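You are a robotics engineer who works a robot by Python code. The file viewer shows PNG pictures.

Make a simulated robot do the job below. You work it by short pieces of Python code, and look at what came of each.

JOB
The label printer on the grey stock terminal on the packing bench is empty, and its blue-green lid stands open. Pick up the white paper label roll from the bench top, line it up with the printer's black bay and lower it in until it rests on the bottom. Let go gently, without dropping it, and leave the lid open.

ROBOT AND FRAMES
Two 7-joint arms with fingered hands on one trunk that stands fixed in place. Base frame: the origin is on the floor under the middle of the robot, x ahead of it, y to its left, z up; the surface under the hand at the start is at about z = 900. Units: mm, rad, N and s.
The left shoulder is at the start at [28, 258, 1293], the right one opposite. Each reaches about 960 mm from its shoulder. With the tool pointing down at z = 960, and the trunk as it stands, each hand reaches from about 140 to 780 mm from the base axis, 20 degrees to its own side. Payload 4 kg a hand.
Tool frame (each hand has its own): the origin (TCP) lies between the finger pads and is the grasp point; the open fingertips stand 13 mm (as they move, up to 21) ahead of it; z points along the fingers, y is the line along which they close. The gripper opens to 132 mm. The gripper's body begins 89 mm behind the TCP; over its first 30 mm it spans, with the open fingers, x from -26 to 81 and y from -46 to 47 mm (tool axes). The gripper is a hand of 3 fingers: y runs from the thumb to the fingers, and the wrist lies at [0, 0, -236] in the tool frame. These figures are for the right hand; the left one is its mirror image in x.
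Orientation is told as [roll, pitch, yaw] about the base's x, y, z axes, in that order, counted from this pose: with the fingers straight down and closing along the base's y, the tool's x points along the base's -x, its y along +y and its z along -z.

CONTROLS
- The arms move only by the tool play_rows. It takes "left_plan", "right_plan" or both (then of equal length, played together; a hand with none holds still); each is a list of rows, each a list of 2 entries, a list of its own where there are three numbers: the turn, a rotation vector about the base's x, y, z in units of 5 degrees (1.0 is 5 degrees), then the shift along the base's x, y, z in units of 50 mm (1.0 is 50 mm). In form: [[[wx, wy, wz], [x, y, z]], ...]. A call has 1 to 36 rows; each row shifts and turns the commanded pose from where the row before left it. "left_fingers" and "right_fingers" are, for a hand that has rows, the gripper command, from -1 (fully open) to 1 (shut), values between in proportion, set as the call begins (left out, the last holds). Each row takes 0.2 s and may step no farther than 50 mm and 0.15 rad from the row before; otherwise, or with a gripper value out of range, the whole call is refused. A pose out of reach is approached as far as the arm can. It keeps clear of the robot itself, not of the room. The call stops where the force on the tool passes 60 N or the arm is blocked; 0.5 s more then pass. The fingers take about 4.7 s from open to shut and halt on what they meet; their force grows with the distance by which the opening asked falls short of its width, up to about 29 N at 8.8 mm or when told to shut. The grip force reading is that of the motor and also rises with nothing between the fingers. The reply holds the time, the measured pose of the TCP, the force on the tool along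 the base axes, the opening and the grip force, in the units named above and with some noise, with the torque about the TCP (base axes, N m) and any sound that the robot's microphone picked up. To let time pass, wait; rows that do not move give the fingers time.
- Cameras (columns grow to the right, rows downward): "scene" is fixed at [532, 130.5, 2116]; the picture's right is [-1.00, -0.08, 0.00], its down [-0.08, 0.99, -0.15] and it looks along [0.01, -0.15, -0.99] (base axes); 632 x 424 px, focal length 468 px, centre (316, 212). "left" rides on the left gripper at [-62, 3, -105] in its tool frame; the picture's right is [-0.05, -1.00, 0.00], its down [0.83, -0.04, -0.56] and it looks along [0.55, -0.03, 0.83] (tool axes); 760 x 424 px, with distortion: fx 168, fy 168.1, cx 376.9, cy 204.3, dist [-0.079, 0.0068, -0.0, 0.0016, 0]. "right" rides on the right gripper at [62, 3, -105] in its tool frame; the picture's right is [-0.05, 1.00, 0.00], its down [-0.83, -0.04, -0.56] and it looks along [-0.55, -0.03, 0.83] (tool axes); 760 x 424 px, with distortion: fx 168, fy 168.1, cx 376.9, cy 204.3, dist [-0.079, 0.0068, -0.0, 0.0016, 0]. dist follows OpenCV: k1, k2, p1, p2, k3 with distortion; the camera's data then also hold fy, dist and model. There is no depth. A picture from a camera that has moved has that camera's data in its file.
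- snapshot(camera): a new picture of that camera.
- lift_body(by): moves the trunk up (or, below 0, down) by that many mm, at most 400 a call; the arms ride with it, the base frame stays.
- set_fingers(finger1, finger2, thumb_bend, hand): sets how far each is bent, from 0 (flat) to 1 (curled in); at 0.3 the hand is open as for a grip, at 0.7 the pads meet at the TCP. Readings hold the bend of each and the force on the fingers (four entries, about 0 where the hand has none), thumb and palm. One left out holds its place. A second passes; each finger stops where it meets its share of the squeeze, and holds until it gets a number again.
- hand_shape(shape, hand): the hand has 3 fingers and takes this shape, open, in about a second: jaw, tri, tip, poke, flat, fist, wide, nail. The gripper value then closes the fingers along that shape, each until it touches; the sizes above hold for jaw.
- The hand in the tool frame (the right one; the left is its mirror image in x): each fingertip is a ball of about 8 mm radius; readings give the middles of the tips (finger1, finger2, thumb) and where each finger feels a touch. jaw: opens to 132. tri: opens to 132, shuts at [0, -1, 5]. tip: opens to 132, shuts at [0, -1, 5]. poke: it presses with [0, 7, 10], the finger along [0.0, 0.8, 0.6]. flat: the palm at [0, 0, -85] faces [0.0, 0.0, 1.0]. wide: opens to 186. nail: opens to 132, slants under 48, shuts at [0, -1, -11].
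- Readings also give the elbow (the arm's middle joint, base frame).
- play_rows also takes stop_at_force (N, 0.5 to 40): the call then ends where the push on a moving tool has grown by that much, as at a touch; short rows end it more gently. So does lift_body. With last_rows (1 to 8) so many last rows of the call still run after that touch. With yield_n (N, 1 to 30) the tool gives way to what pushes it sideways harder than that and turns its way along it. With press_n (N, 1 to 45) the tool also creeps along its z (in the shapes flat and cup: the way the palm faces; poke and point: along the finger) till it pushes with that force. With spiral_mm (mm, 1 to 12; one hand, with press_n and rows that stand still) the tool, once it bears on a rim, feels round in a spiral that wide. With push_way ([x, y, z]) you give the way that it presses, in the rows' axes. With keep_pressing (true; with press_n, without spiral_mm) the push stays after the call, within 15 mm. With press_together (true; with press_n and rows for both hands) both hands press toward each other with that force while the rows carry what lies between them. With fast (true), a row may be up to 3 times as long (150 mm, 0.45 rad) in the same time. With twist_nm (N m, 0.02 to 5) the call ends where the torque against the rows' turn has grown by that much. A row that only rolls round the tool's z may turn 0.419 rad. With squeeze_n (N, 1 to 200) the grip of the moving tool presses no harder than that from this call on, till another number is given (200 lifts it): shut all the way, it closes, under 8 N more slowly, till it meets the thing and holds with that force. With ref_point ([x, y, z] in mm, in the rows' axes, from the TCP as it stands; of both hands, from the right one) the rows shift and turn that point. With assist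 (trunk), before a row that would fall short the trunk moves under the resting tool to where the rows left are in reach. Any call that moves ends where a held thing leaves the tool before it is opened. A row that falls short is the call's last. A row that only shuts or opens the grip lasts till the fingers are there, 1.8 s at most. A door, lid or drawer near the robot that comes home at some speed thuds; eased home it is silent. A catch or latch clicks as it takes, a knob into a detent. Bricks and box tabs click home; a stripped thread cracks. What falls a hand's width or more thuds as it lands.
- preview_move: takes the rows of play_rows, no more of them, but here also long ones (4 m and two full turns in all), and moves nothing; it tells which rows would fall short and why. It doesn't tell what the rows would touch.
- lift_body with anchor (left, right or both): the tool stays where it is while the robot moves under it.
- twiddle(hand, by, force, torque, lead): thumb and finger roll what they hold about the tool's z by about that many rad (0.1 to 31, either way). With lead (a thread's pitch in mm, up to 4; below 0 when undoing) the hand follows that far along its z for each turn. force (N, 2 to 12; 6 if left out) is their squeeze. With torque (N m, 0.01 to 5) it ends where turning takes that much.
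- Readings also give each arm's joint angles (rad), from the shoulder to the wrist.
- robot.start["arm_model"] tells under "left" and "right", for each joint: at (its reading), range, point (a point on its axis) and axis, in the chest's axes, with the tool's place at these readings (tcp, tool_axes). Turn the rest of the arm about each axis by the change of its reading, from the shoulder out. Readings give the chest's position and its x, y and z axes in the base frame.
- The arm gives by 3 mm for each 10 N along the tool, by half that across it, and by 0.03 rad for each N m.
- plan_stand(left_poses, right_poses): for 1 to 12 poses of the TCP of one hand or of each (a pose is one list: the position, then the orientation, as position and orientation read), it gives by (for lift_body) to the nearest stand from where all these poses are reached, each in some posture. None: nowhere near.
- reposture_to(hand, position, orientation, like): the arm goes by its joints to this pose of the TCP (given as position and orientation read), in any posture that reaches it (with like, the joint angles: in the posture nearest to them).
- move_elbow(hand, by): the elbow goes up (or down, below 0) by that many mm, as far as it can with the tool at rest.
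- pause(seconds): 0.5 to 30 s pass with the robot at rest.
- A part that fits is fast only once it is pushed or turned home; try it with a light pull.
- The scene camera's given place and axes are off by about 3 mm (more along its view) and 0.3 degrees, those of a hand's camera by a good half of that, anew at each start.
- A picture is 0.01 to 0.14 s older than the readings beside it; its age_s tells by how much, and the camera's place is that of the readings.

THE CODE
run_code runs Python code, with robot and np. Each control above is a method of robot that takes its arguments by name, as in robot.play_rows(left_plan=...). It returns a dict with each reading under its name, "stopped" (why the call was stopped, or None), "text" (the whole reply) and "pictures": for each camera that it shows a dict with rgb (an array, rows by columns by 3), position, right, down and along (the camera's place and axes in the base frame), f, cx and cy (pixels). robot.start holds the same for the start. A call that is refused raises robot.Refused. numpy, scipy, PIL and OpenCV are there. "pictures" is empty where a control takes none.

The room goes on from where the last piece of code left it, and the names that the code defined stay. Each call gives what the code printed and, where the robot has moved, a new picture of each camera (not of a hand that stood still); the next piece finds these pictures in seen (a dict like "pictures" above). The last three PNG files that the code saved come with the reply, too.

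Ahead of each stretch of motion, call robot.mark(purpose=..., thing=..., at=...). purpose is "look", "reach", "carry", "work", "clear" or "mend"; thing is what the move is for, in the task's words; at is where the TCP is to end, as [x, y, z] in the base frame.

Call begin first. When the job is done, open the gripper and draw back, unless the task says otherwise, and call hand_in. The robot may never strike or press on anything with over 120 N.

Request:
begin()

```text
The code runs in /workdir/runs/start0.
time: 0.0
left_position: [425.2, 243.0, 1496.7]
left_orientation: [0.001, 0.0, 0.002]
left_force: [0.1, 0.4, 0.1]
left_ft_torque: [-0.03, 0.01, -0.03]
left_width: 132.0
left_grasp_force: 0.1
left_shape: jaw
left_bend: [0.3, 0.3, 0.3]
left_finger forces: [0.0, 0.1, 0.0, 0.1, 0.1, 0.0]
left_fingertips: [[-12.0, 73.8, 5.2], [12.3, 74.0, 5.0], [0.0, -75.6, 3.7]]
left_joint angles: [-0.262, 2.555, 0.794, 1.26, -0.696, 1.972, -1.124]
left_elbow: [139.8, 427.1, 1564.1]
right_position: [515.6, -231.9, 1443.7]
right_orientation: [0.0, 0.002, -0.001]
right_force: [-0.2, -0.6, 0.0]
right_ft_torque: [0.0, 0.0, 0.02]
right_width: 132.0
right_grasp_force: 0.1
right_shape: jaw
right_bend: [0.3, 0.3, 0.3]
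right_finger forces: [0.0, 0.0, 0.0, 0.1, 0.0, 0.1]
right_fingertips: [[11.9, 74.0, 5.7], [-11.3, 74.2, 6.0], [0.4, -75.5, 3.3]]
right_joint angles: [2.457, 0.581, -1.925, 1.068, -1.023, 2.011, 2.058]
right_elbow: [238.5, -420.0, 1506.7]
trunk travel left (down, up): [-320.0, 141.0]
chest position: [-8.4, 0.7, 1294.8]
chest axes: [[0.9984, 0.0, -0.0557], [0.0, 1.0, 0.0], [0.0557, 0.0, 0.9984]]
at 0 s; pictures: scene, right, left
```

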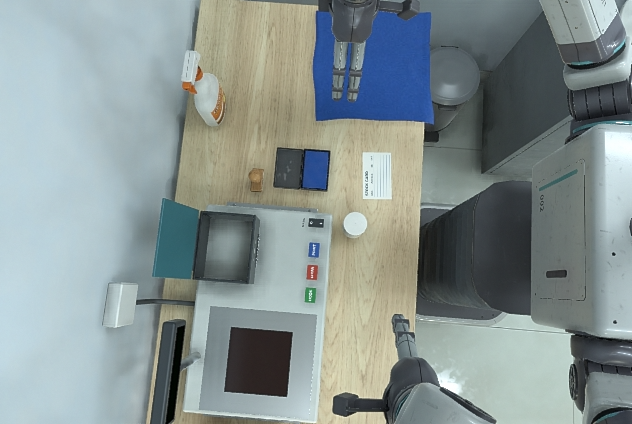

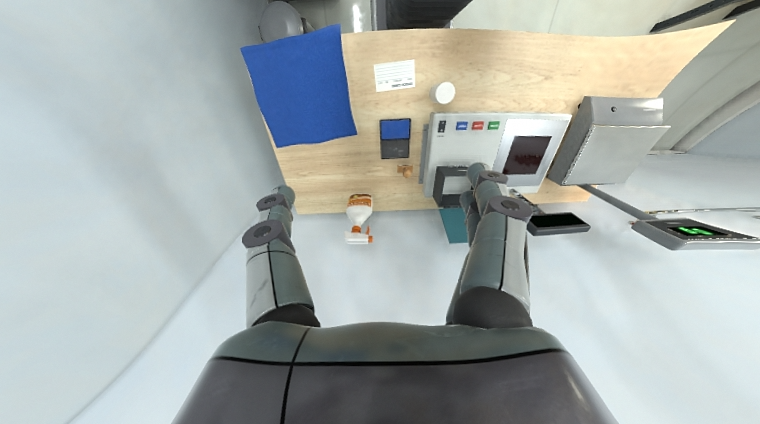

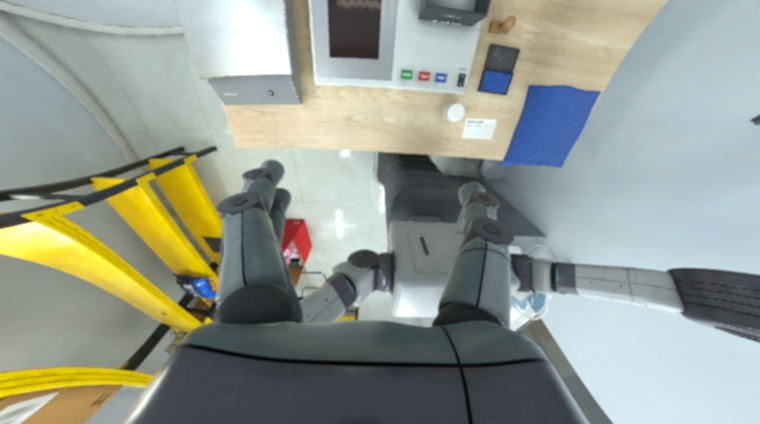

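```python
from PIL import Image
import cv2
P=robot.start['pictures']
for k,p in P.items():
    print(k,{a:(b if a!='rgb' else b.shape) for a,b in p.items()})
def crop(p,box,s,name):
    im=Image.fromarray(p['rgb']).crop(box)
    im=im.resize((im.width*s,im.height*s),Image.BICUBIC); im.save(name)
crop(P['scene'],(140,170,400,320),5,'a.png')
crop(P['right'],(390,60,560,250),6,'b.png')
crop(P['left'],(380,0,540,140),7,'c.png')
print(robot.start['arm_model'])
```

```text
scene {'position': array([ 532. ,  130.5, 2116. ]), 'right': array([-0.9969, -0.0787,  0.    ]), 'down': array([-0.0778,  0.9854, -0.1511]), 'along': array([ 0.0119, -0.1507, -0.9885]), 'f': 467.5, 'cx': 316.0, 'cy': 212.0, 'age_s': 0.086, 'rgb': (424, 632, 3)}
right {'position': array([ 454.5, -229.8, 1548.6]), 'right': array([ 5.340e-02,  9.986e-01, -7.000e-04]), 'down': array([ 0.8305, -0.044 ,  0.5552]), 'along': array([ 0.5545, -0.0302, -0.8317]), 'f': 168.0, 'cx': 376.9, 'cy': 204.3, 'fy': 168.1, 'dist': array([-0.079 ,  0.0068, -0.    ,  0.0016,  0.    ]), 'model': 'radial', 'age_s': 0.052, 'rgb': (424, 760, 3)}
left {'position': array([ 488.3,  246. , 1601.9]), 'right': array([ 0.0535, -0.9986,  0.0011]), 'down': array([-0.8303, -0.0439,  0.5554]), 'along': array([-0.5546, -0.0306, -0.8315]), 'f': 168.0, 'cx': 376.9, 'cy': 204.3, 'fy': 168.1, 'dist': array([-0.079 ,  0.0068, -0.    ,  0.0016,  0.    ]), 'model': 'radial', 'age_s': 0.037, 'rgb': (424, 760, 3)}
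{'left': {'at': [-0.26162, 2.55586, 0.79378, 1.26048, -0.69586, 1.97152, -1.12382], 'range': [[-1.15192, 2.96706], [-0.40143, 2.56563], [-2.56563, 2.56563], [0.03491, 2.51327], [-2.86234, 2.86234], [-2.00713, 2.00713], [-3.00197, 3.00197]], 'point': [[36.1, 184.6, 0.8], [36.1, 258.1, 0.8], [57.9, 314.4, 82.8], [133.1, 427.1, 280.7], [228.1, 402.1, 355.2], [404.3, 242.8, 464.5], [407.5, 242.8, 409.5]], 'axis': [[0.0, -1.0, 0.0], [0.9667, 0.0, -0.2557], [-0.2131, -0.5527, -0.8056], [0.5901, 0.5844, -0.557], [-0.8066, 0.397, -0.438], [0.4306, 0.9022, 0.0248], [-0.0582, 0.0003, 0.9983]], 'slides': [False, False, False, False, False, False, False], 'tcp': [418.0, 242.7, 228.5], 'tool_axes': [[-0.9983, -0.001, -0.0582], [-0.001, 1.0, -0.0004], [0.0582, -0.0003, -0.9983]]}, 'right': {'at': [2.45812, 0.58102, -1.92597, 1.06744, -1.02311, 2.01027, 2.05722], 'range': [[-1.15192, 2.96706], [-0.40143, 2.56563], [-2.56563, 2.56563], [0.03491, 2.51327], [-2.86234, 2.86234], [-2.00713, 2.00713], [-3.00197, 3.00197]], 'point': [[36.2, -184.7, 0.7], [36.2, -258.2, 0.7], [89.7, -314.2, 66.9], [233.5, -419.9, 227.1], [331.3, -396.8, 298.5], [496.9, -232.3, 416.3], [500.2, -232.3, 361.4]], 'axis': [[0.0, -1.0, 0.0], [0.7772, 0.0, -0.6293], [0.526, -0.5489, 0.6496], [-0.6086, 0.2906, 0.7383], [0.7741, 0.4218, 0.4721], [-0.4657, 0.8845, -0.0268], [0.0587, 0.0007, -0.9983]], 'slides': [False, False, False, False, False, False, False], 'tcp': [510.8, -232.2, 180.4], 'tool_axes': [[-0.9983, 0.0012, -0.0587], [0.0012, 1.0, 0.0008], [0.0587, 0.0007, -0.9983]]}}
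at 0 s; pictures: a.png, b.png, c.png
```

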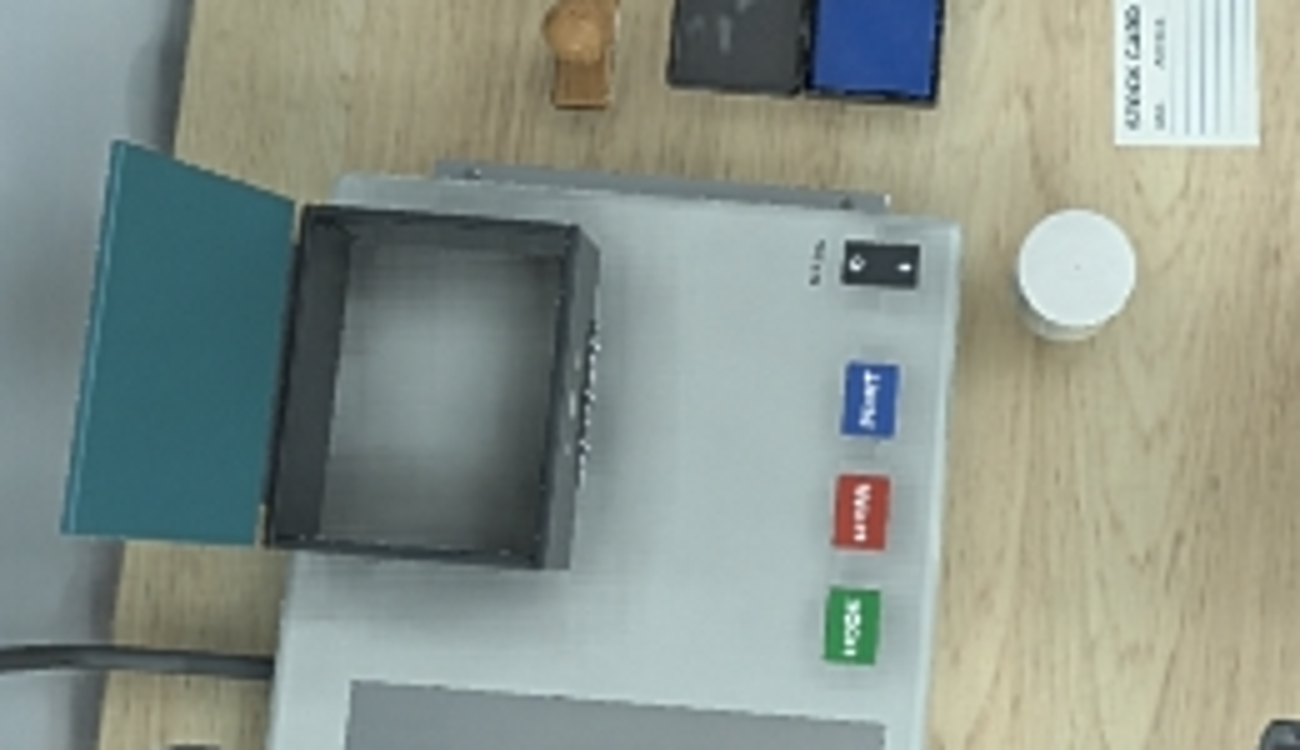

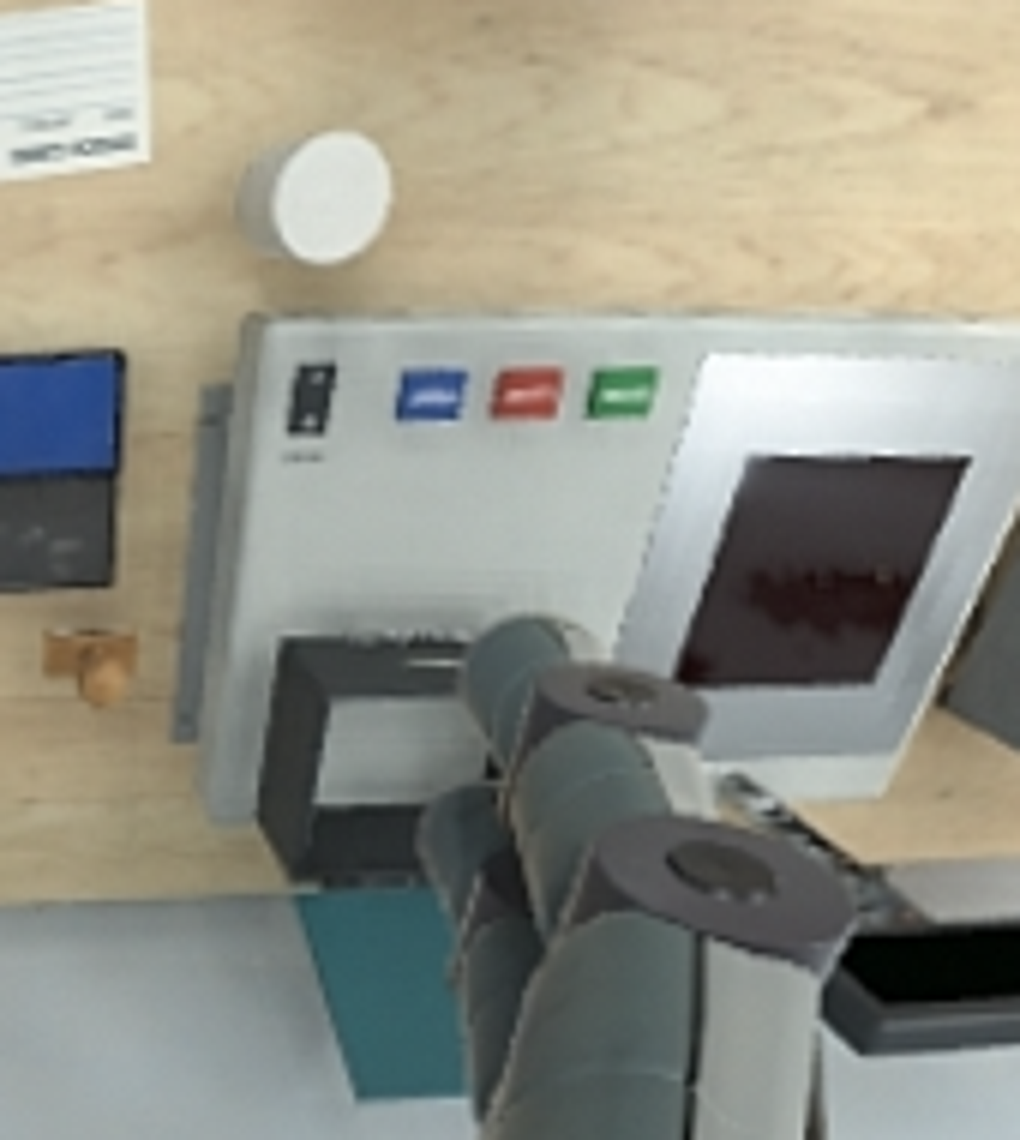

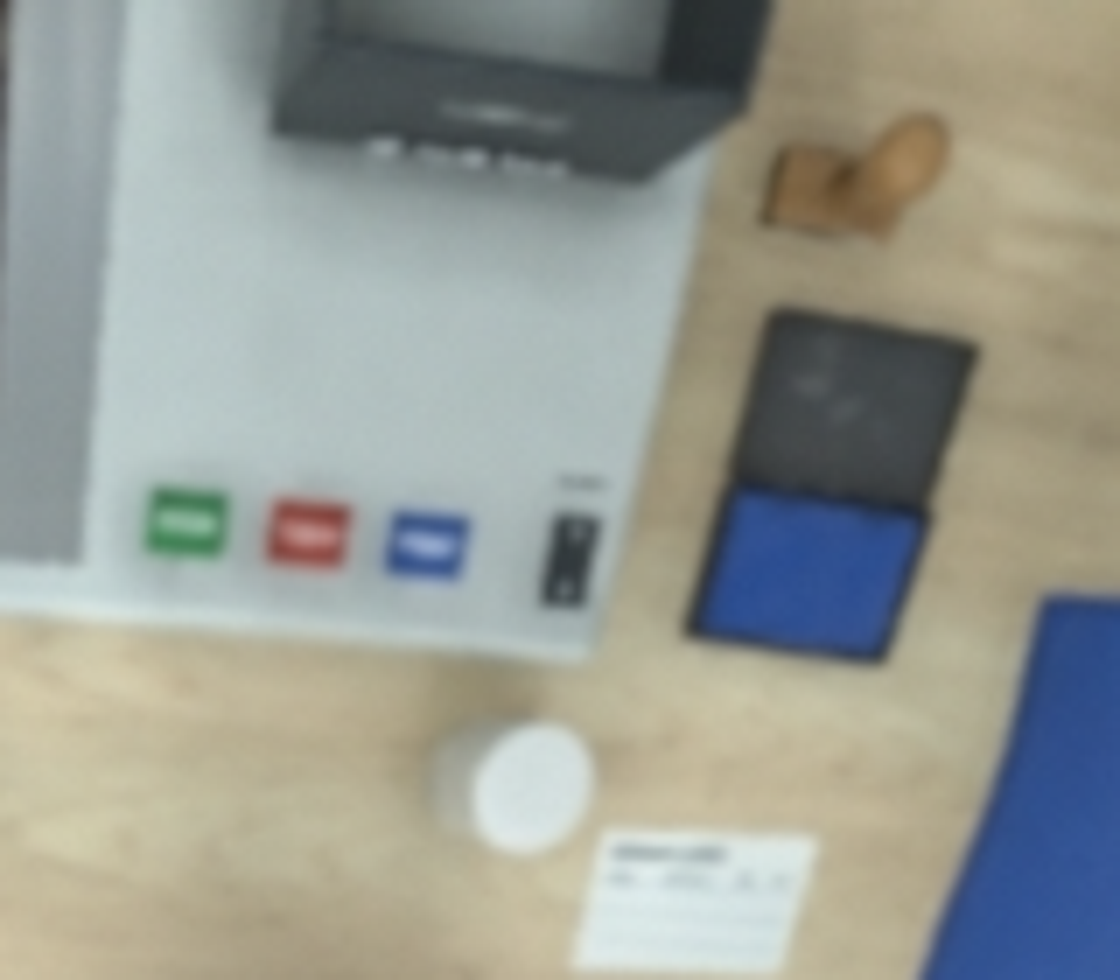

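```python
def ray(p,u,v):
    if 'dist' in p:
        K=np.array([[p['f'],0,p['cx']],[0,p['fy'],p['cy']],[0,0,1]])
        x,y=cv2.undistortPointsIter(np.array([[[u,v]]],float),K,np.array(p['dist']),None,None,(3,100,1e-9))[0,0]
    else:
        x,y=(u-p['cx'])/p['f'],(v-p['cy'])/p['f']
    d=p['right']*x+p['down']*y+p['along']
    return np.array(p['position'],float),d/np.linalg.norm(d)
def proj(p,X):
    d=np.array(X,float)-p['position']
    c=np.array([d@p['right'],d@p['down'],d@p['along']])
    K=np.array([[p['f'],0,p['cx']],[0,p.get('fy',p['f']),p['cy']],[0,0,1]])
    return cv2.projectPoints(c.reshape(1,3),np.zeros(3),np.zeros(3),K,np.array(p.get('dist',np.zeros(5))))[0].ravel()
def tri(*rs):
    A=np.zeros((3,3));b=np.zeros(3)
    for o,d in rs:
        M=np.eye(3)-np.outer(d,d);A+=M;b+=M@o
    X=np.linalg.solve(A,b)
    return X.round(1),[round(float(np.linalg.norm(np.cross(X-o,d))),1) for o,d in rs]
def onz(r,z):
    o,d=r;return (o+d*(z-o[2])/d[2]).round(1)
S=lambda u,v:ray(P['scene'],140+u/5-.5,170+v/5-.5)
R=lambda u,v:ray(P['right'],390+u/6-.5,60+v/6-.5)
L=lambda u,v:ray(P['left'],380+u/7-.5,v/7-.5)
print('roll top',tri(S(1077,267),R(332,197),L(534,788)))
print('blue',tri(S(870,400),R(432,394),L(428,545)))
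print('red',tri(S(862,512),R(527,393),L(309,533)))
print('green',tri(S(852,626),R(623,392),L(187,522)))
print('card corner',tri(S(1115,144),R(151,161),L(604,829)))
print('card corner2',tri(S(1259,145),L(572,968)))
print('term corner',tri(S(960,225),R(262,318),L(590,660)))
print('bay top near right',tri(S(579,225),R(327,695),L(748,100)))
print('bay bottom near right',tri(S(599,250),R(279,637),L(642,183)))
print('bay top near left',tri(S(540,568),L(318,35)))
print('bay bottom near left',tri(S(569,568),L(273,130)))
print('bay top far right',tri(S(303,205),R(295,882)))
print('lid top right',tri(S(114,141),R(357,1102)))
for z in (950,960):
    print(z,onz(S(1018,267),z),onz(S(1136,267),z),onz(S(1077,209),z),onz(S(1077,326),z))
```

```text
roll top (array([452.9, -26.6, 965.7]), [5.6, 0.9, 5.8])
blue (array([549.7,  46.4, 956.8]), [5.2, 1.3, 5.5])
red (array([549.7, 101.6, 955.7]), [5.7, 1.2, 5.5])
green (array([549.8, 157.4, 956.2]), [5.2, 1.1, 5.4])
card corner (array([ 432.2, -104. ,  892.2]), [6.1, 0.8, 6.2])
card corner2 (array([ 356.4, -108.1,  893.9]), [6.2, 6.2])
term corner (array([511.1, -48.2, 941.5]), [5.5, 2.0, 6.1])
bay top near right (array([ 692.4,  -17.5, 1037. ]), [6.6, 2.0, 7.0])
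bay bottom near right (array([691.9, -18.8, 950.6]), [5.5, 2.2, 5.9])
bay top near left (array([ 685.8,  144.3, 1067.5]), [3.6, 3.6])
bay bottom near left (array([682.5, 143.7, 995.3]), [3.3, 3.3])
bay top far right (array([ 817. ,  -17.6, 1035.5]), [1.8, 1.8])
lid top right (array([ 860.4,  -19.4, 1177.8]), [2.9, 2.9])
950 [475.9 -25.  950. ] [416.8 -29.7 950. ] [448.3 -56.8 950. ] [444.4   2.4 950. ]
960 [476.4 -23.7 960. ] [417.8 -28.3 960. ] [449.  -55.2 960. ] [445.1   3.5 960. ]
at 0 s; pictures: none, as the robot has not moved
```

```python
for hand in ('right','left'):
  for x in (735,750):
    for ori in ([0,0,0],[0,-0.15,0],[0,-0.3,0]):
        try:
            r=robot.plan_stand(**{hand+'_poses':[[450,-27,940]+ori,[x,60,1130]+ori,[x,60,995]+ori]})
            print(hand,x,ori,r['text'])
        except Exception as e: print(hand,x,ori,'ERR',e)
```

```text
right 735 [0, 0, 0] by: None
right 735 [0, -0.15, 0] by: None
right 735 [0, -0.3, 0] by: None
right 750 [0, 0, 0] by: None
right 750 [0, -0.15, 0] by: None
right 750 [0, -0.3, 0] by: None
left 735 [0, 0, 0] by: None
left 735 [0, -0.15, 0] by: None
left 735 [0, -0.3, 0] by: -200.0
left 750 [0, 0, 0] by: None
left 750 [0, -0.15, 0] by: None
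left 750 [0, -0.3, 0] by: -200.0
at 0 s; pictures: scene
```

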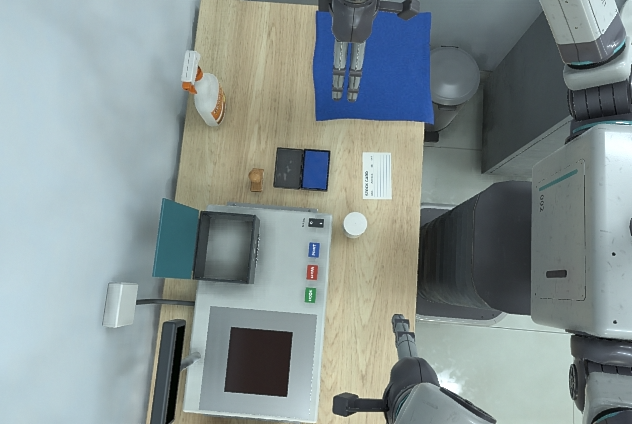

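```python
for hand in ('right','left'):
  for pos in ([450,-27,940],[735,60,995],[735,60,1110]):
    out=[]
    for pit in (0,-0.1,-0.2,-0.3,-0.4,-0.5):
        r=robot.plan_stand(**{hand+'_poses':[pos+[0,pit,0]]})
        out.append((pit,r.get('by')))
    print(hand,pos,out)
from scipy.spatial.transform import Rotation as Rot
from scipy.optimize import least_squares
AM=robot.start['arm_model']
print([k for k in robot.start.keys()])
```

```text
right [450, -27, 940] [(0, 0.0), (-0.1, 0.0), (-0.2, 0.0), (-0.3, 0.0), (-0.4, 0.0), (-0.5, 0.0)]
right [735, 60, 995] [(0, None), (-0.1, None), (-0.2, -200.0), (-0.3, -200.0), (-0.4, -200.0), (-0.5, -200.0)]
right [735, 60, 1110] [(0, None), (-0.1, None), (-0.2, None), (-0.3, None), (-0.4, -100.0), (-0.5, -100.0)]
left [450, -27, 940] [(0, 0.0), (-0.1, 0.0), (-0.2, 0.0), (-0.3, 0.0), (-0.4, 0.0), (-0.5, 0.0)]
left [735, 60, 995] [(0, -300.0), (-0.1, -200.0), (-0.2, -200.0), (-0.3, -200.0), (-0.4, -200.0), (-0.5, -200.0)]
left [735, 60, 1110] [(0, None), (-0.1, None), (-0.2, -100.0), (-0.3, -100.0), (-0.4, -100.0), (-0.5, -100.0)]
['stopped', 'text', 'time', 'left_position', 'left_orientation', 'left_force', 'left_ft_torque', 'left_width', 'left_grasp_force', 'left_shape', 'left_bend', 'left_finger forces', 'left_fingertips', 'left_joint angles', 'left_elbow', 'right_position', 'right_orientation', 'right_force', 'right_ft_torque', 'right_width', 'right_grasp_force', 'right_shape', 'right_bend', 'right_finger forces', 'right_fingertips', 'right_joint angles', 'right_elbow', 'trunk travel left (down, up)', 'chest position', 'chest axes', 'pictures', 'arm_model']
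at 0 s; pictures: scene
```

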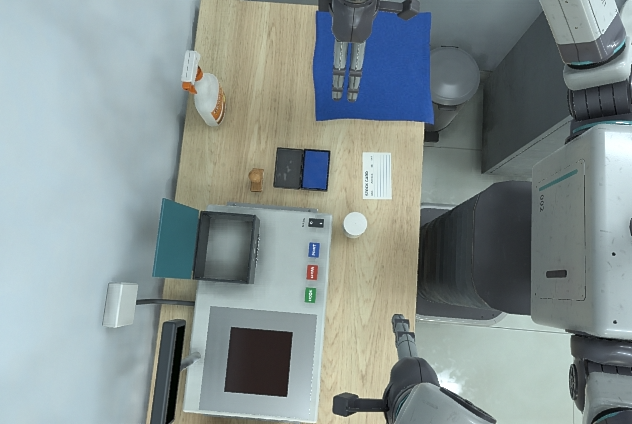

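```python
U=np.deg2rad(5)
def RM(o): return Rot.from_euler('xyz',o)
def longrows(p0,o0,wps):
    rows=[];p=np.array(p0,float);r=RM(o0)
    for q,o in wps:
        q=np.array(q,float);r2=RM(o)
        rows.append([((r2*r.inv()).as_rotvec()/U).tolist(),((q-p)/50).tolist()]);p=q;r=r2
    return rows
for hand in ('right','left'):
  for pit,yaw in ((-0.2,0),(-0.3,0),(-0.4,0),(-0.5,0)):
    o=[0,pit,yaw]
    wps=[([450,-27,1050],o),([450,-27,945],o),([450,-27,1050],o),([640,30,1120],o),([750,62,1120],o),([750,62,998],o)]
    r=robot.preview_move(**{hand+'_plan':longrows(robot.start[hand+'_position'],robot.start[hand+'_orientation'],wps)})
    print(hand,o,r['text'])
```

```text
right [0, -0.2, 0] right hand would fall short: row 5, 6 (row 5: joint 4 at its end (1 is at the shoulder); short by 34.0 mm and 0.0 rad; the last pose is in reach with the trunk moved by -100.0 mm; with assist the robot looks for a place from which the rows are in reach)
right fingertips at the last pose, as now bent (base frame): [[738.0, 136.0, 992.0], [761.0, 136.0, 997.0], [749.0, -13.0, 995.0]]
right [0, -0.3, 0] right hand would fall short: row 2, 5, 6 (row 2: joint 3, 7 at its end (1 is at the shoulder); short by 24.0 mm and 0.017 rad; the last pose is in reach with the trunk moved by -50.0 mm; with assist the robot looks for a place from which the rows are in reach)
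right fingertips at the last pose, as now bent (base frame): [[739.0, 136.0, 991.0], [762.0, 136.0, 998.0], [750.0, -13.0, 995.0]]
right [0, -0.4, 0] right hand would fall short: row 2, 3 (row 2: joint 3, 7 at its end (1 is at the shoulder); short by 93.0 mm and 0.0 rad; another posture of the arm reaches the last pose; with assist the robot looks for a place from which the rows are in reach)
right fingertips at the last pose, as now bent (base frame): [[740.0, 136.0, 990.0], [762.0, 136.0, 999.0], [750.0, -13.0, 995.0]]
right [0, -0.5, 0] right hand would fall short: row 1, 2, 3 (row 1: joint 3, 7 at its end (1 is at the shoulder); short by 31.0 mm and 0.035 rad; another posture of the arm reaches the last pose; with assist the robot looks for a place from which the rows are in reach)
right fingertips at the last pose, as now bent (base frame): [[741.0, 136.0, 989.0], [762.0, 136.0, 1001.0], [751.0, -13.0, 996.0]]
left [0, -0.2, 0] left hand would fall short: row 1, 2, 3, 4, 5, 6 (row 1: joint 1, 2 at its end (1 is at the shoulder); short by 164.0 mm and 0.052 rad; another posture of the arm reaches the last pose; with assist the robot looks for a place from which the rows are in reach)
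left fingertips at the last pose, as now bent (base frame): [[762.0, 136.0, 997.0], [739.0, 136.0, 992.0], [750.0, -13.0, 996.0]]
left [0, -0.3, 0] left hand would fall short: row 1, 2, 3, 4, 5, 6 (row 1: joint 1, 2 at its end (1 is at the shoulder); short by 155.0 mm and 0.087 rad; another posture of the arm reaches the last pose; with assist the robot looks for a place from which the rows are in reach)
left fingertips at the last pose, as now bent (base frame): [[762.0, 136.0, 998.0], [739.0, 136.0, 991.0], [750.0, -13.0, 996.0]]
left [0, -0.4, 0] left hand would fall short: row 1, 2, 3, 4, 5, 6 (row 1: joint 1, 2 at its end (1 is at the shoulder); short by 144.0 mm and 0.105 rad; another posture of the arm reaches the last pose; with assist the robot looks for a place from which the rows are in reach)
left fingertips at the last pose, as now bent (base frame): [[762.0, 136.0, 1000.0], [740.0, 136.0, 990.0], [751.0, -13.0, 996.0]]
left [0, -0.5, 0] left hand would fall short: row 1, 2, 3, 4, 5, 6 (row 1: joint 1, 2 at its end (1 is at the shoulder); short by 144.0 mm and 0.14 rad; another posture of the arm reaches the last pose; with assist the robot looks for a place from which the rows are in reach)
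left fingertips at the last pose, as now bent (base frame): [[762.0, 136.0, 1001.0], [741.0, 136.0, 989.0], [751.0, -13.0, 996.0]]
at 0 s; pictures: scene
```

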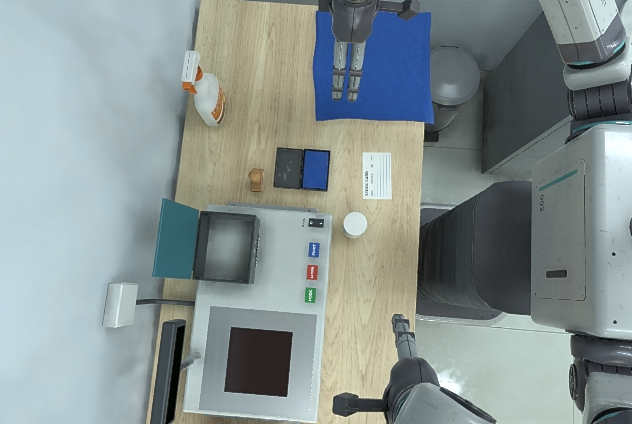

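```python
hand='right'
for pit in (-0.35,-0.4,-0.45):
  for yaw in (0.3,0.5,0.7):
    og=[0,pit,yaw];o=[0,pit,0]
    wps=[([450,-27,1050],og),([450,-27,945],og),([450,-27,1050],og),([640,30,1110],o),([750,58,1110],o),([750,58,998],o)]
    r=robot.preview_move(**{hand+'_plan':longrows(robot.start[hand+'_position'],robot.start[hand+'_orientation'],wps)})
    print(hand,og,r['text'].split('\n')[0])
print(r.keys())
# average several still pictures for less grain
def avg(cam,n=6):
    ps=[robot.snapshot(camera=cam)['pictures'][cam] for _ in range(n)]
    p=dict(ps[-1]);p['rgb']=np.mean([q['rgb'].astype(float) for q in ps],0).round().astype(np.uint8)
    for k in ('position','right','down','along'): p[k]=np.mean([q[k] for q in ps],0)
    return p
S0=avg('scene');R0=avg('right');L0=avg('left')
crop(S0,(180,195,280,295),10,'a.png')
crop(S0,(320,60,380,110),14,'b.png')
crop(S0,(375,300,435,360),14,'c.png')
def toolR(o): return RM(o).as_matrix()@np.diag([-1,1,-1])
for h in ('right','left'):
    for t in robot.start[h+'_fingertips']:
        X=np.array(robot.start[h+'_position'])+toolR(robot.start[h+'_orientation'])@np.array(t)
        print(h,X.round(1),proj(S0,X).round(1))
```

```text
right [0, -0.35, 0.3] every row is in reach
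right [0, -0.35, 0.5] every row is in reach
right [0, -0.35, 0.7] every row is in reach
right [0, -0.4, 0.3] every row is in reach
right [0, -0.4, 0.5] every row is in reach
right [0, -0.4, 0.7] every row is in reach
right [0, -0.45, 0.3] every row is in reach
right [0, -0.45, 0.5] every row is in reach
right [0, -0.45, 0.7] every row is in reach
dict_keys(['stopped', 'text', 'every row is in reach', 'right fingertips at the last pose, as now bent (base frame)', 'pictures'])
right [ 503.8 -157.9 1438. ] [349.3  94.3]
right [ 527.  -157.7 1437.7] [334.1  93.4]
right [ 515.1 -307.4 1440.4] [348.7   2.9]
left [ 437.1  316.8 1491.6] [379.6 438.9]
left [ 412.8  317.  1491.8] [398.9 440.7]
left [ 425.4  167.4 1492.9] [395.4 318.5]
at 0 s; pictures: scene, a.png, b.png, c.png
```

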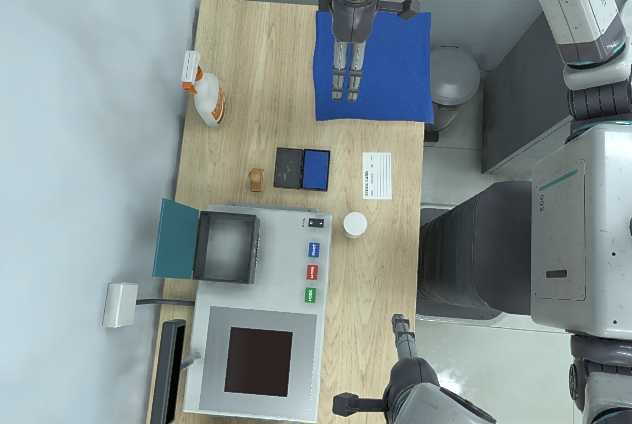

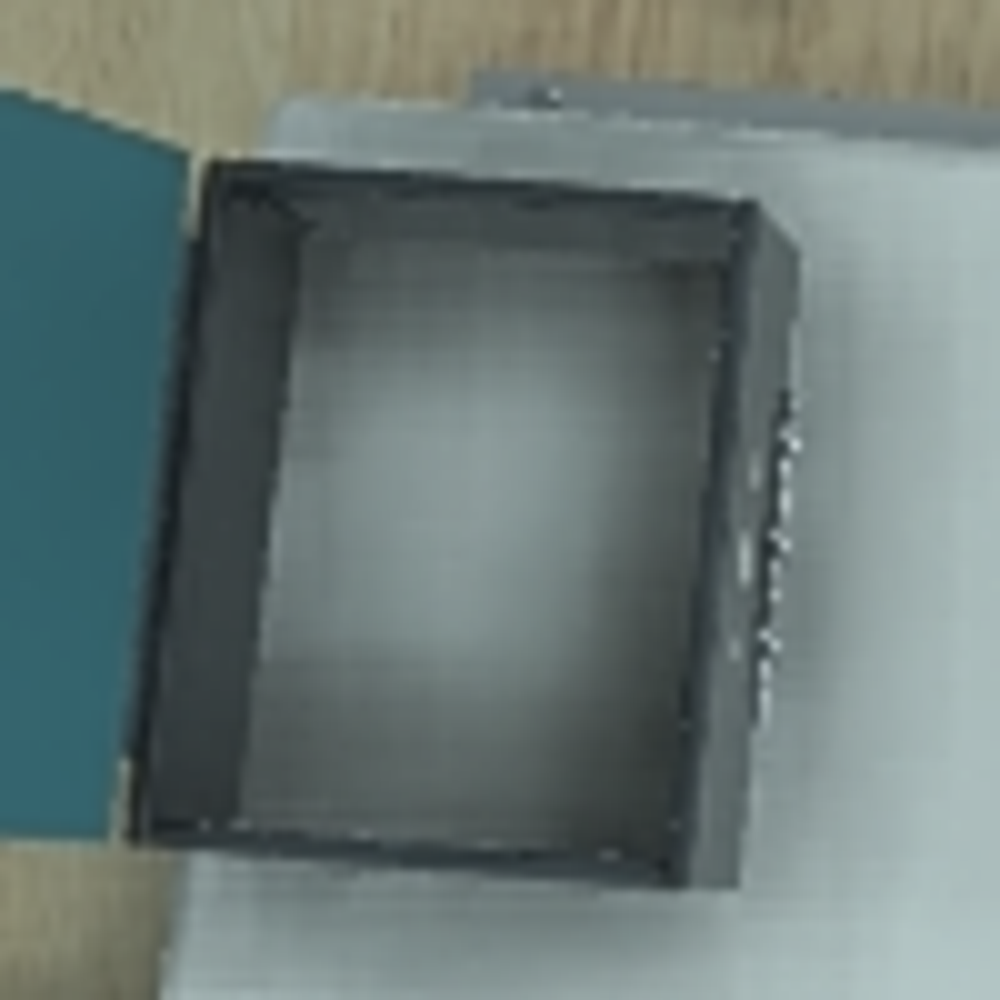

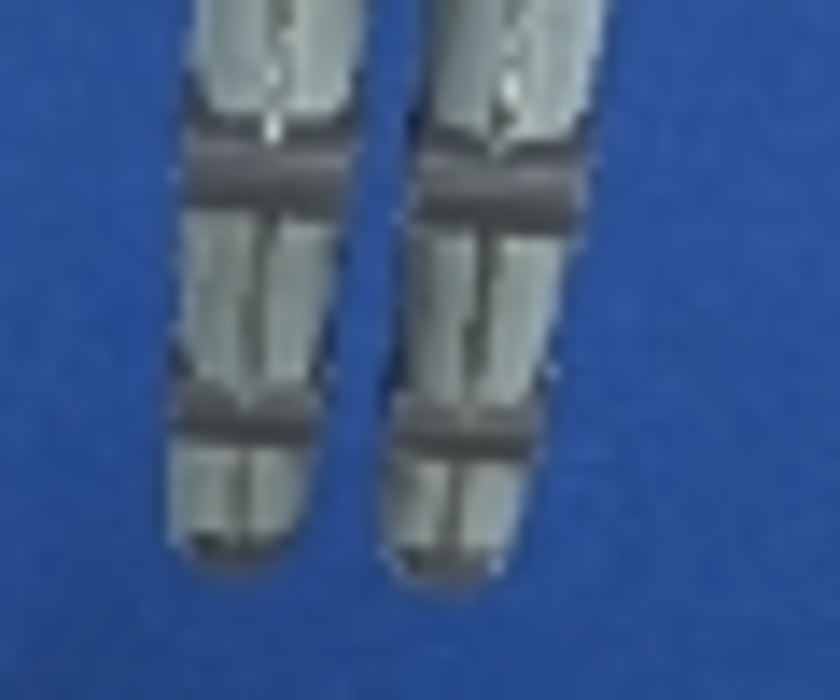

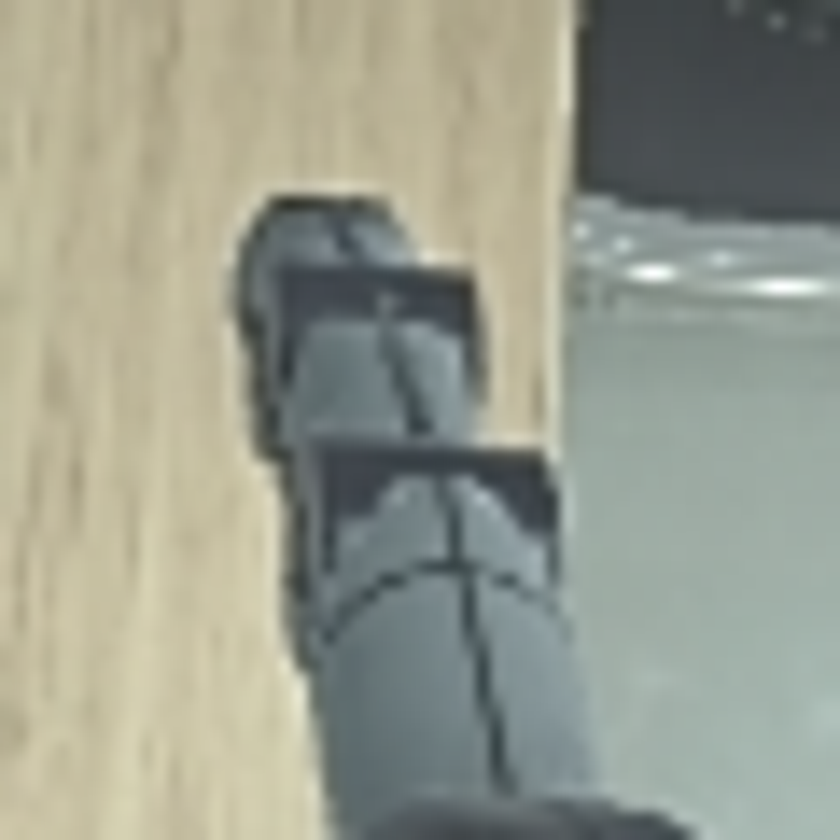

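```python
from scipy.spatial.transform import Slerp
from scipy.interpolate import CubicSpline, PchipInterpolator
cur={'p':np.array(robot.start['right_position'],float),'r':RM(robot.start['right_orientation'])}
def ease(n):
    t=np.arange(1,n+1)/n; return 0.5-0.5*np.cos(np.pi*t)
def rows_from(ps,rs):
    rows=[];p=cur['p'];r=cur['r']
    for q,r2 in zip(ps,rs):
        rows.append([((r2*r.inv()).as_rotvec()/U).tolist(),((q-p)/50).tolist()]);p=q;r=r2
    return rows
def line(q,o,n,lin=False):
    s=np.arange(1,n+1)/n if lin else ease(n);q=np.array(q,float)
    r2=RM(o) if o is not None else cur['r']
    sl=Slerp([0,1],Rot.concatenate([cur['r'],r2]))
    return [cur['p']+(q-cur['p'])*a for a in s],[sl(min(a,1)) for a in s]
def show(r):
    for k in ('stopped','time','right_position','right_orientation','right_force','right_ft_torque','right_width','right_grasp_force','right_finger forces','right_fingertips','right_joint angles','right_elbow','chest position'):
        print(k,r.get(k))
def play(ps,rs,**kw):
    r=robot.play_rows(right_plan=rows_from(ps,rs),**kw)
    if r['stopped']:
        cur['p']=np.array(r['right_position'],float);cur['r']=RM(r['right_orientation'])
    else:
        cur['p']=ps[-1];cur['r']=rs[-1]
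    return r
def gv(w): return 1-2*w/132
og=[0,-0.35,0.3]
pre=[424,-38,1040]
ps,rs=line(pre,og,16)
print(robot.preview_move(right_plan=rows_from(ps,rs))['text'])
robot.mark(purpose='reach',thing='white paper label roll',at=pre)
r=play(ps,rs,right_fingers=gv(96));show(r)
R1=avg('right',4);S1=avg('scene',3);r1=r
crop(R1,(180,20,620,340),3,'a.png')
```

```text
every row is in reach
right fingertips at the last pose, as now bent (base frame): [[392.0, 30.0, 1032.0], [413.0, 37.0, 1040.0], [446.0, -109.0, 1037.0]]
stopped None
time 4.3
right_position [423.9, -37.9, 1041.0]
right_orientation [-0.002, -0.353, 0.297]
right_force [0.1, -0.5, -0.3]
right_ft_torque [0.01, -0.01, 0.05]
right_width 92.9
right_grasp_force 0.0
right_finger forces [0.0, 0.0, 0.0, 0.1, 0.1, 0.0]
right_fingertips [[11.5, 56.2, 4.6], [-12.1, 56.3, 4.8], [0.6, -56.8, 3.3]]
right_joint angles [2.138, 0.492, -2.1, 2.054, -1.639, 1.005, 2.827]
right_elbow [309.5, -394.1, 1429.3]
chest position [-9.4, 0.6, 1293.3]
at 4 s; pictures: scene, right, a.png
```

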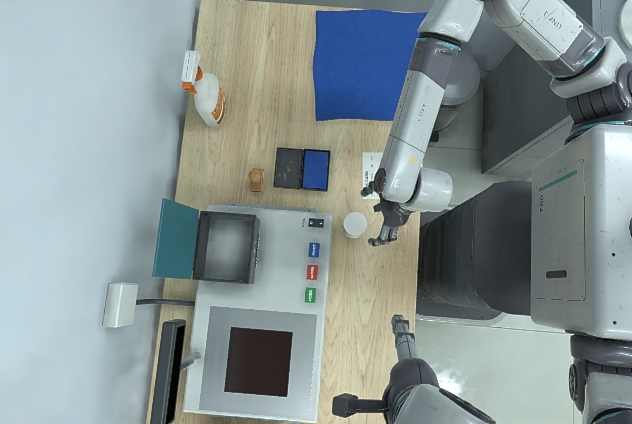

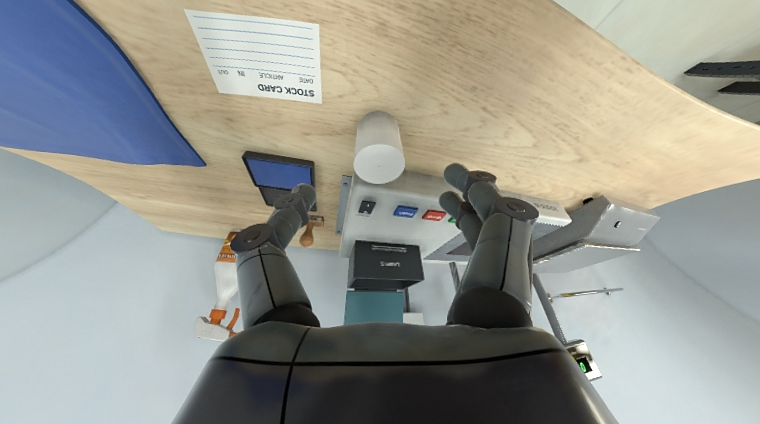

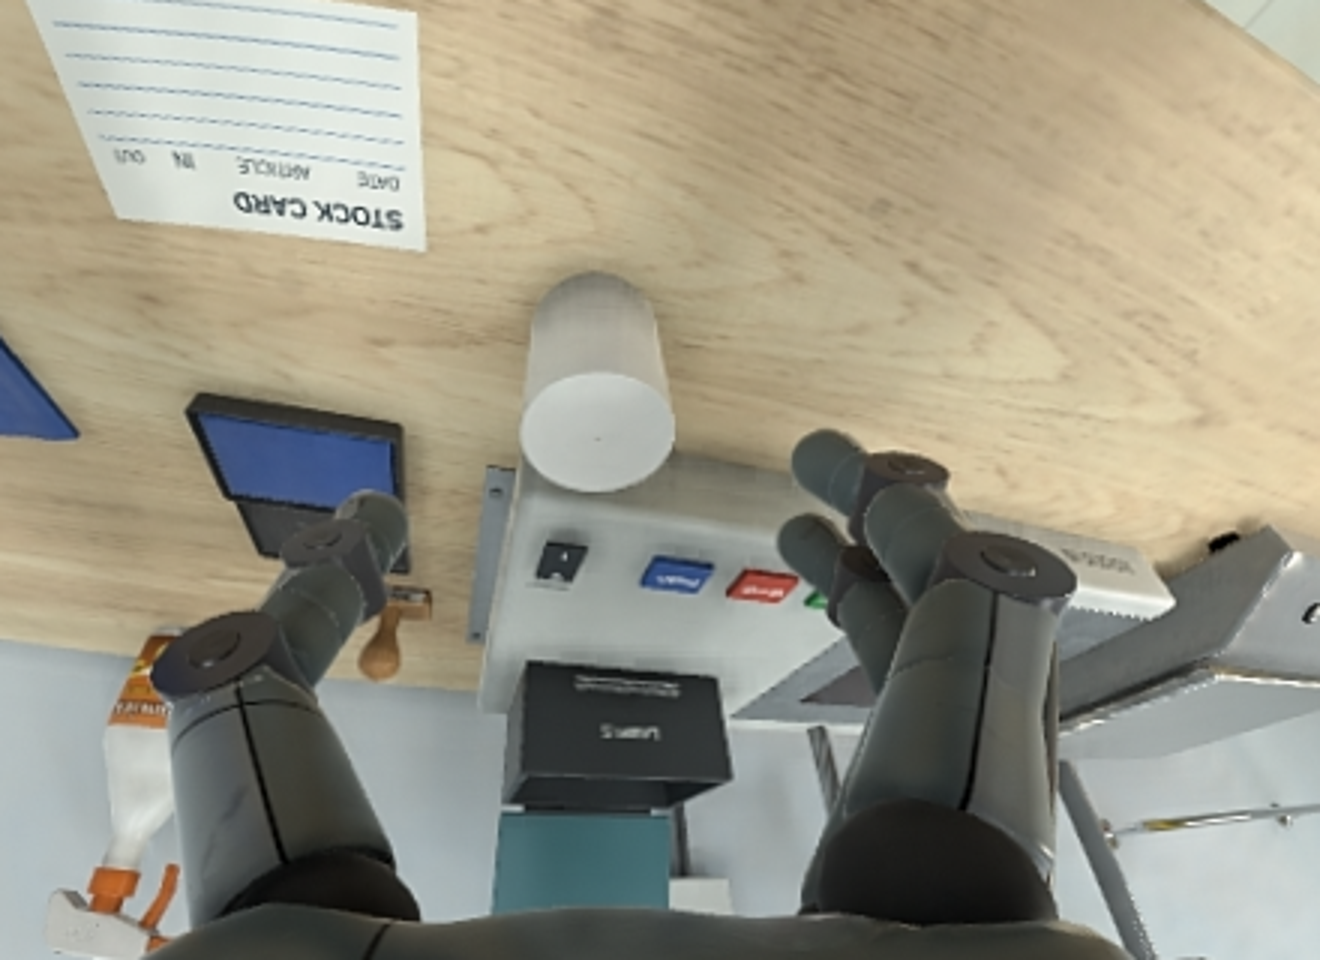

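```python
crop(S1,(335,195,415,260),12,'b.png')
for t in r1['right_fingertips']:
    X=np.array(r1['right_position'])+toolR(r1['right_orientation'])@np.array(t)
    print(X.round(1),proj(S0,X).round(1),((proj(S0,X)-[335,195])*12).round())
du,dv=2.6,2.6
S=lambda u,v:ray(S0,140+u/5-du,170+v/5-dv)
SB=lambda u,v:ray(S0,180+u/10-du,195+v/10-dv)
A=lambda u,v:ray(R1,180+u/3-.5,20+v/3-.5)
print('roll top',tri(S(1077,267),R(332,197),L(534,788),A(598,438)))
print('blue',tri(S(870,400),R(432,394),L(428,545),A(677,578)))
print('card corner',tri(S(1115,144),R(151,161),L(604,829),A(426,251)))
print('bay top near right',tri(SB(757,200),R(327,695),L(748,100),A(522,777)))
print('bay bottom near right',tri(SB(800,250),R(279,637),L(642,183),A(527,660)))
print('bay top near left',tri(SB(688,888),L(318,35),A(732,781)))
print('bay bottom near left',tri(SB(740,886),L(273,130),A(718,678)))
print('bay top far right',tri(SB(207,160),R(295,882),A(503,805)))
print('bay top far left',tri(SB(128,846),A(668,808)))
for z in (962,966,970):
    print(z,onz(A(598,438),z),onz(A(521,430),z),onz(A(675,425),z),onz(A(598,373),z),onz(A(598,491),z))
for z in (893,897,900):print(onz(A(596,272),z))
```

```text
[ 398.7   13.1 1032.6] [377.1 237.1] [505. 506.]
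[ 419.9   19.7 1040.6] [368.2 238.9] [399. 527.]
[ 441.   -92.1 1037.8] [362.1 191. ] [325. -48.]
roll top (array([455.1, -27.5, 970.1]), [2.6, 3.0, 4.2, 2.0])
blue (array([551.4,  45. , 960.9]), [1.9, 3.2, 3.9, 1.6])
card corner (array([ 434.7, -105. ,  895. ]), [3.1, 2.7, 4.0, 1.7])
bay top near right (array([ 693.6,  -18.7, 1040.1]), [3.7, 3.3, 5.9, 1.7])
bay bottom near right (array([693. , -20. , 954.4]), [2.1, 3.7, 4.5, 1.7])
bay top near left (array([ 694.6,  139.8, 1039.8]), [4.2, 4.3, 0.5])
bay bottom near left (array([692.8, 139.2, 958.6]), [3.4, 3.8, 1.6])
bay top far right (array([ 818.3,  -19.5, 1039.1]), [1.8, 1.8, 1.1])
bay top far left (array([ 819.8,  138. , 1038. ]), [0.6, 0.6])
962 [463.4 -23.7 962. ] [466.3 -54.3 962. ] [449.8   4.1 962. ] [434.3 -31.4 962. ] [493.2 -15.8 962. ]
966 [460.  -24.6 966. ] [462.9 -54.5 966. ] [446.9   2.4 966. ] [431.7 -32.1 966. ] [489.1 -16.9 966. ]
970 [456.7 -25.6 970. ] [459.5 -54.7 970. ] [4.439e+02 7.000e-01 9.700e+02] [429.1 -32.9 970. ] [485.1 -18.1 970. ]
[429.5 -31.8 893. ]
[427.8 -32.4 897. ]
[426.5 -32.8 900. ]
at 4 s; pictures: b.png
```

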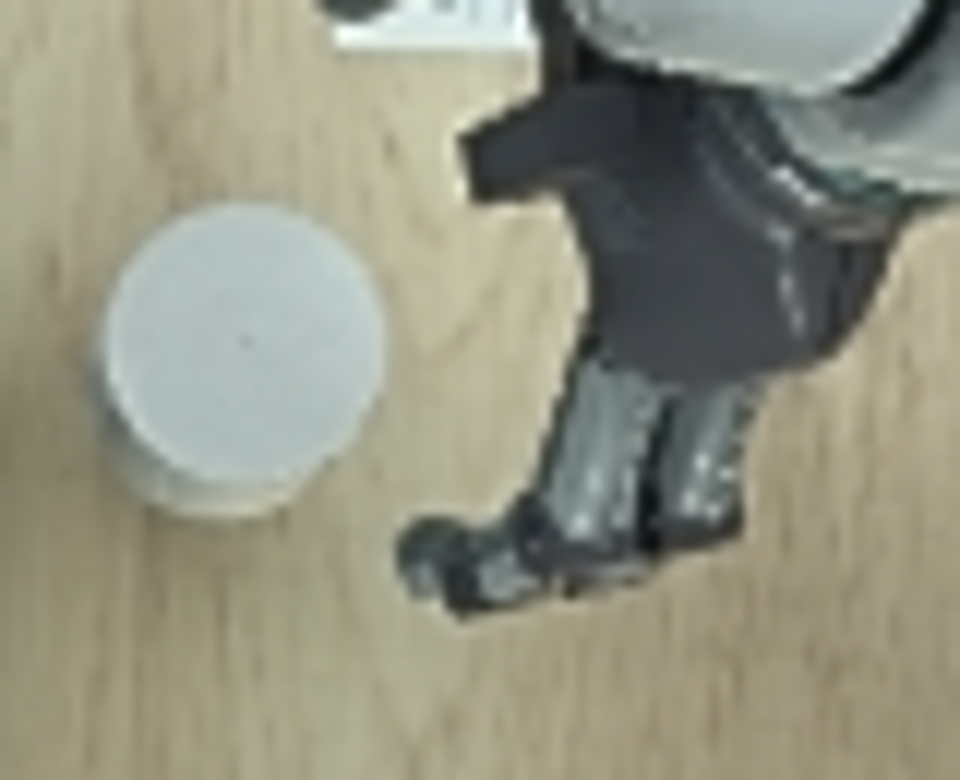

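```python
g=[454.5,-27,951]
ob=[0,-0.35,0]
wps=[(g,og),([460,-25,1040],og),([630,30,1118],ob),([752,60,1118],ob),([752,60,1008],ob)]
pv=robot.preview_move(right_plan=longrows(cur['p'],cur['r'].as_euler('xyz'),wps));print(pv['text'])
if 'every row is in reach' in pv['text']:
    robot.mark(purpose='reach',thing='white paper label roll',at=g)
    r=play(*line(g,og,7));show(r)
    if not r['stopped']:
        r=play(*line(g,og,1),right_fingers=1,squeeze_n=15);show(r)
    R2=avg('right',3)
    crop(R2,(230,80,530,340),4,'a.png')
```

```text
every row is in reach
right fingertips at the last pose, as now bent (base frame): [[741.0, 116.0, 1000.0], [764.0, 116.0, 1008.0], [752.0, 3.0, 1005.0]]
stopped None
time 6.1
right_position [454.0, -25.1, 950.7]
right_orientation [-0.002, -0.348, 0.296]
right_force [-0.9, -0.6, 0.5]
right_ft_torque [0.01, 0.0, 0.0]
right_width 92.9
right_grasp_force 0.1
right_finger forces [0.0, 0.0, 0.0, 0.0, 0.0, 0.1]
right_fingertips [[11.5, 56.2, 4.6], [-12.1, 56.3, 4.8], [0.6, -56.8, 3.3]]
right_joint angles [1.911, 0.407, -2.129, 1.899, -1.829, 0.946, 2.864]
right_elbow [340.8, -368.1, 1368.5]
chest position [-9.0, 1.3, 1294.4]
stopped None
time 8.7
right_position [453.7, -25.5, 950.6]
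right_orientation [0.001, -0.351, 0.3]
right_force [0.6, -1.3, -0.3]
right_ft_torque [0.01, 0.02, -0.03]
right_width 49.7
right_grasp_force 14.8
right_finger forces [7.1, 7.1, 0.0, 0.0, 14.3, 0.0]
right_fingertips [[12.0, 31.9, 5.4], [-12.7, 29.9, 5.4], [0.3, -36.3, 3.5]]
right_joint angles [1.913, 0.408, -2.129, 1.899, -1.829, 0.944, 2.864]
right_elbow [339.4, -368.5, 1368.5]
chest position [-9.2, 1.2, 1294.3]
at 9 s; pictures: scene, right, a.png
```

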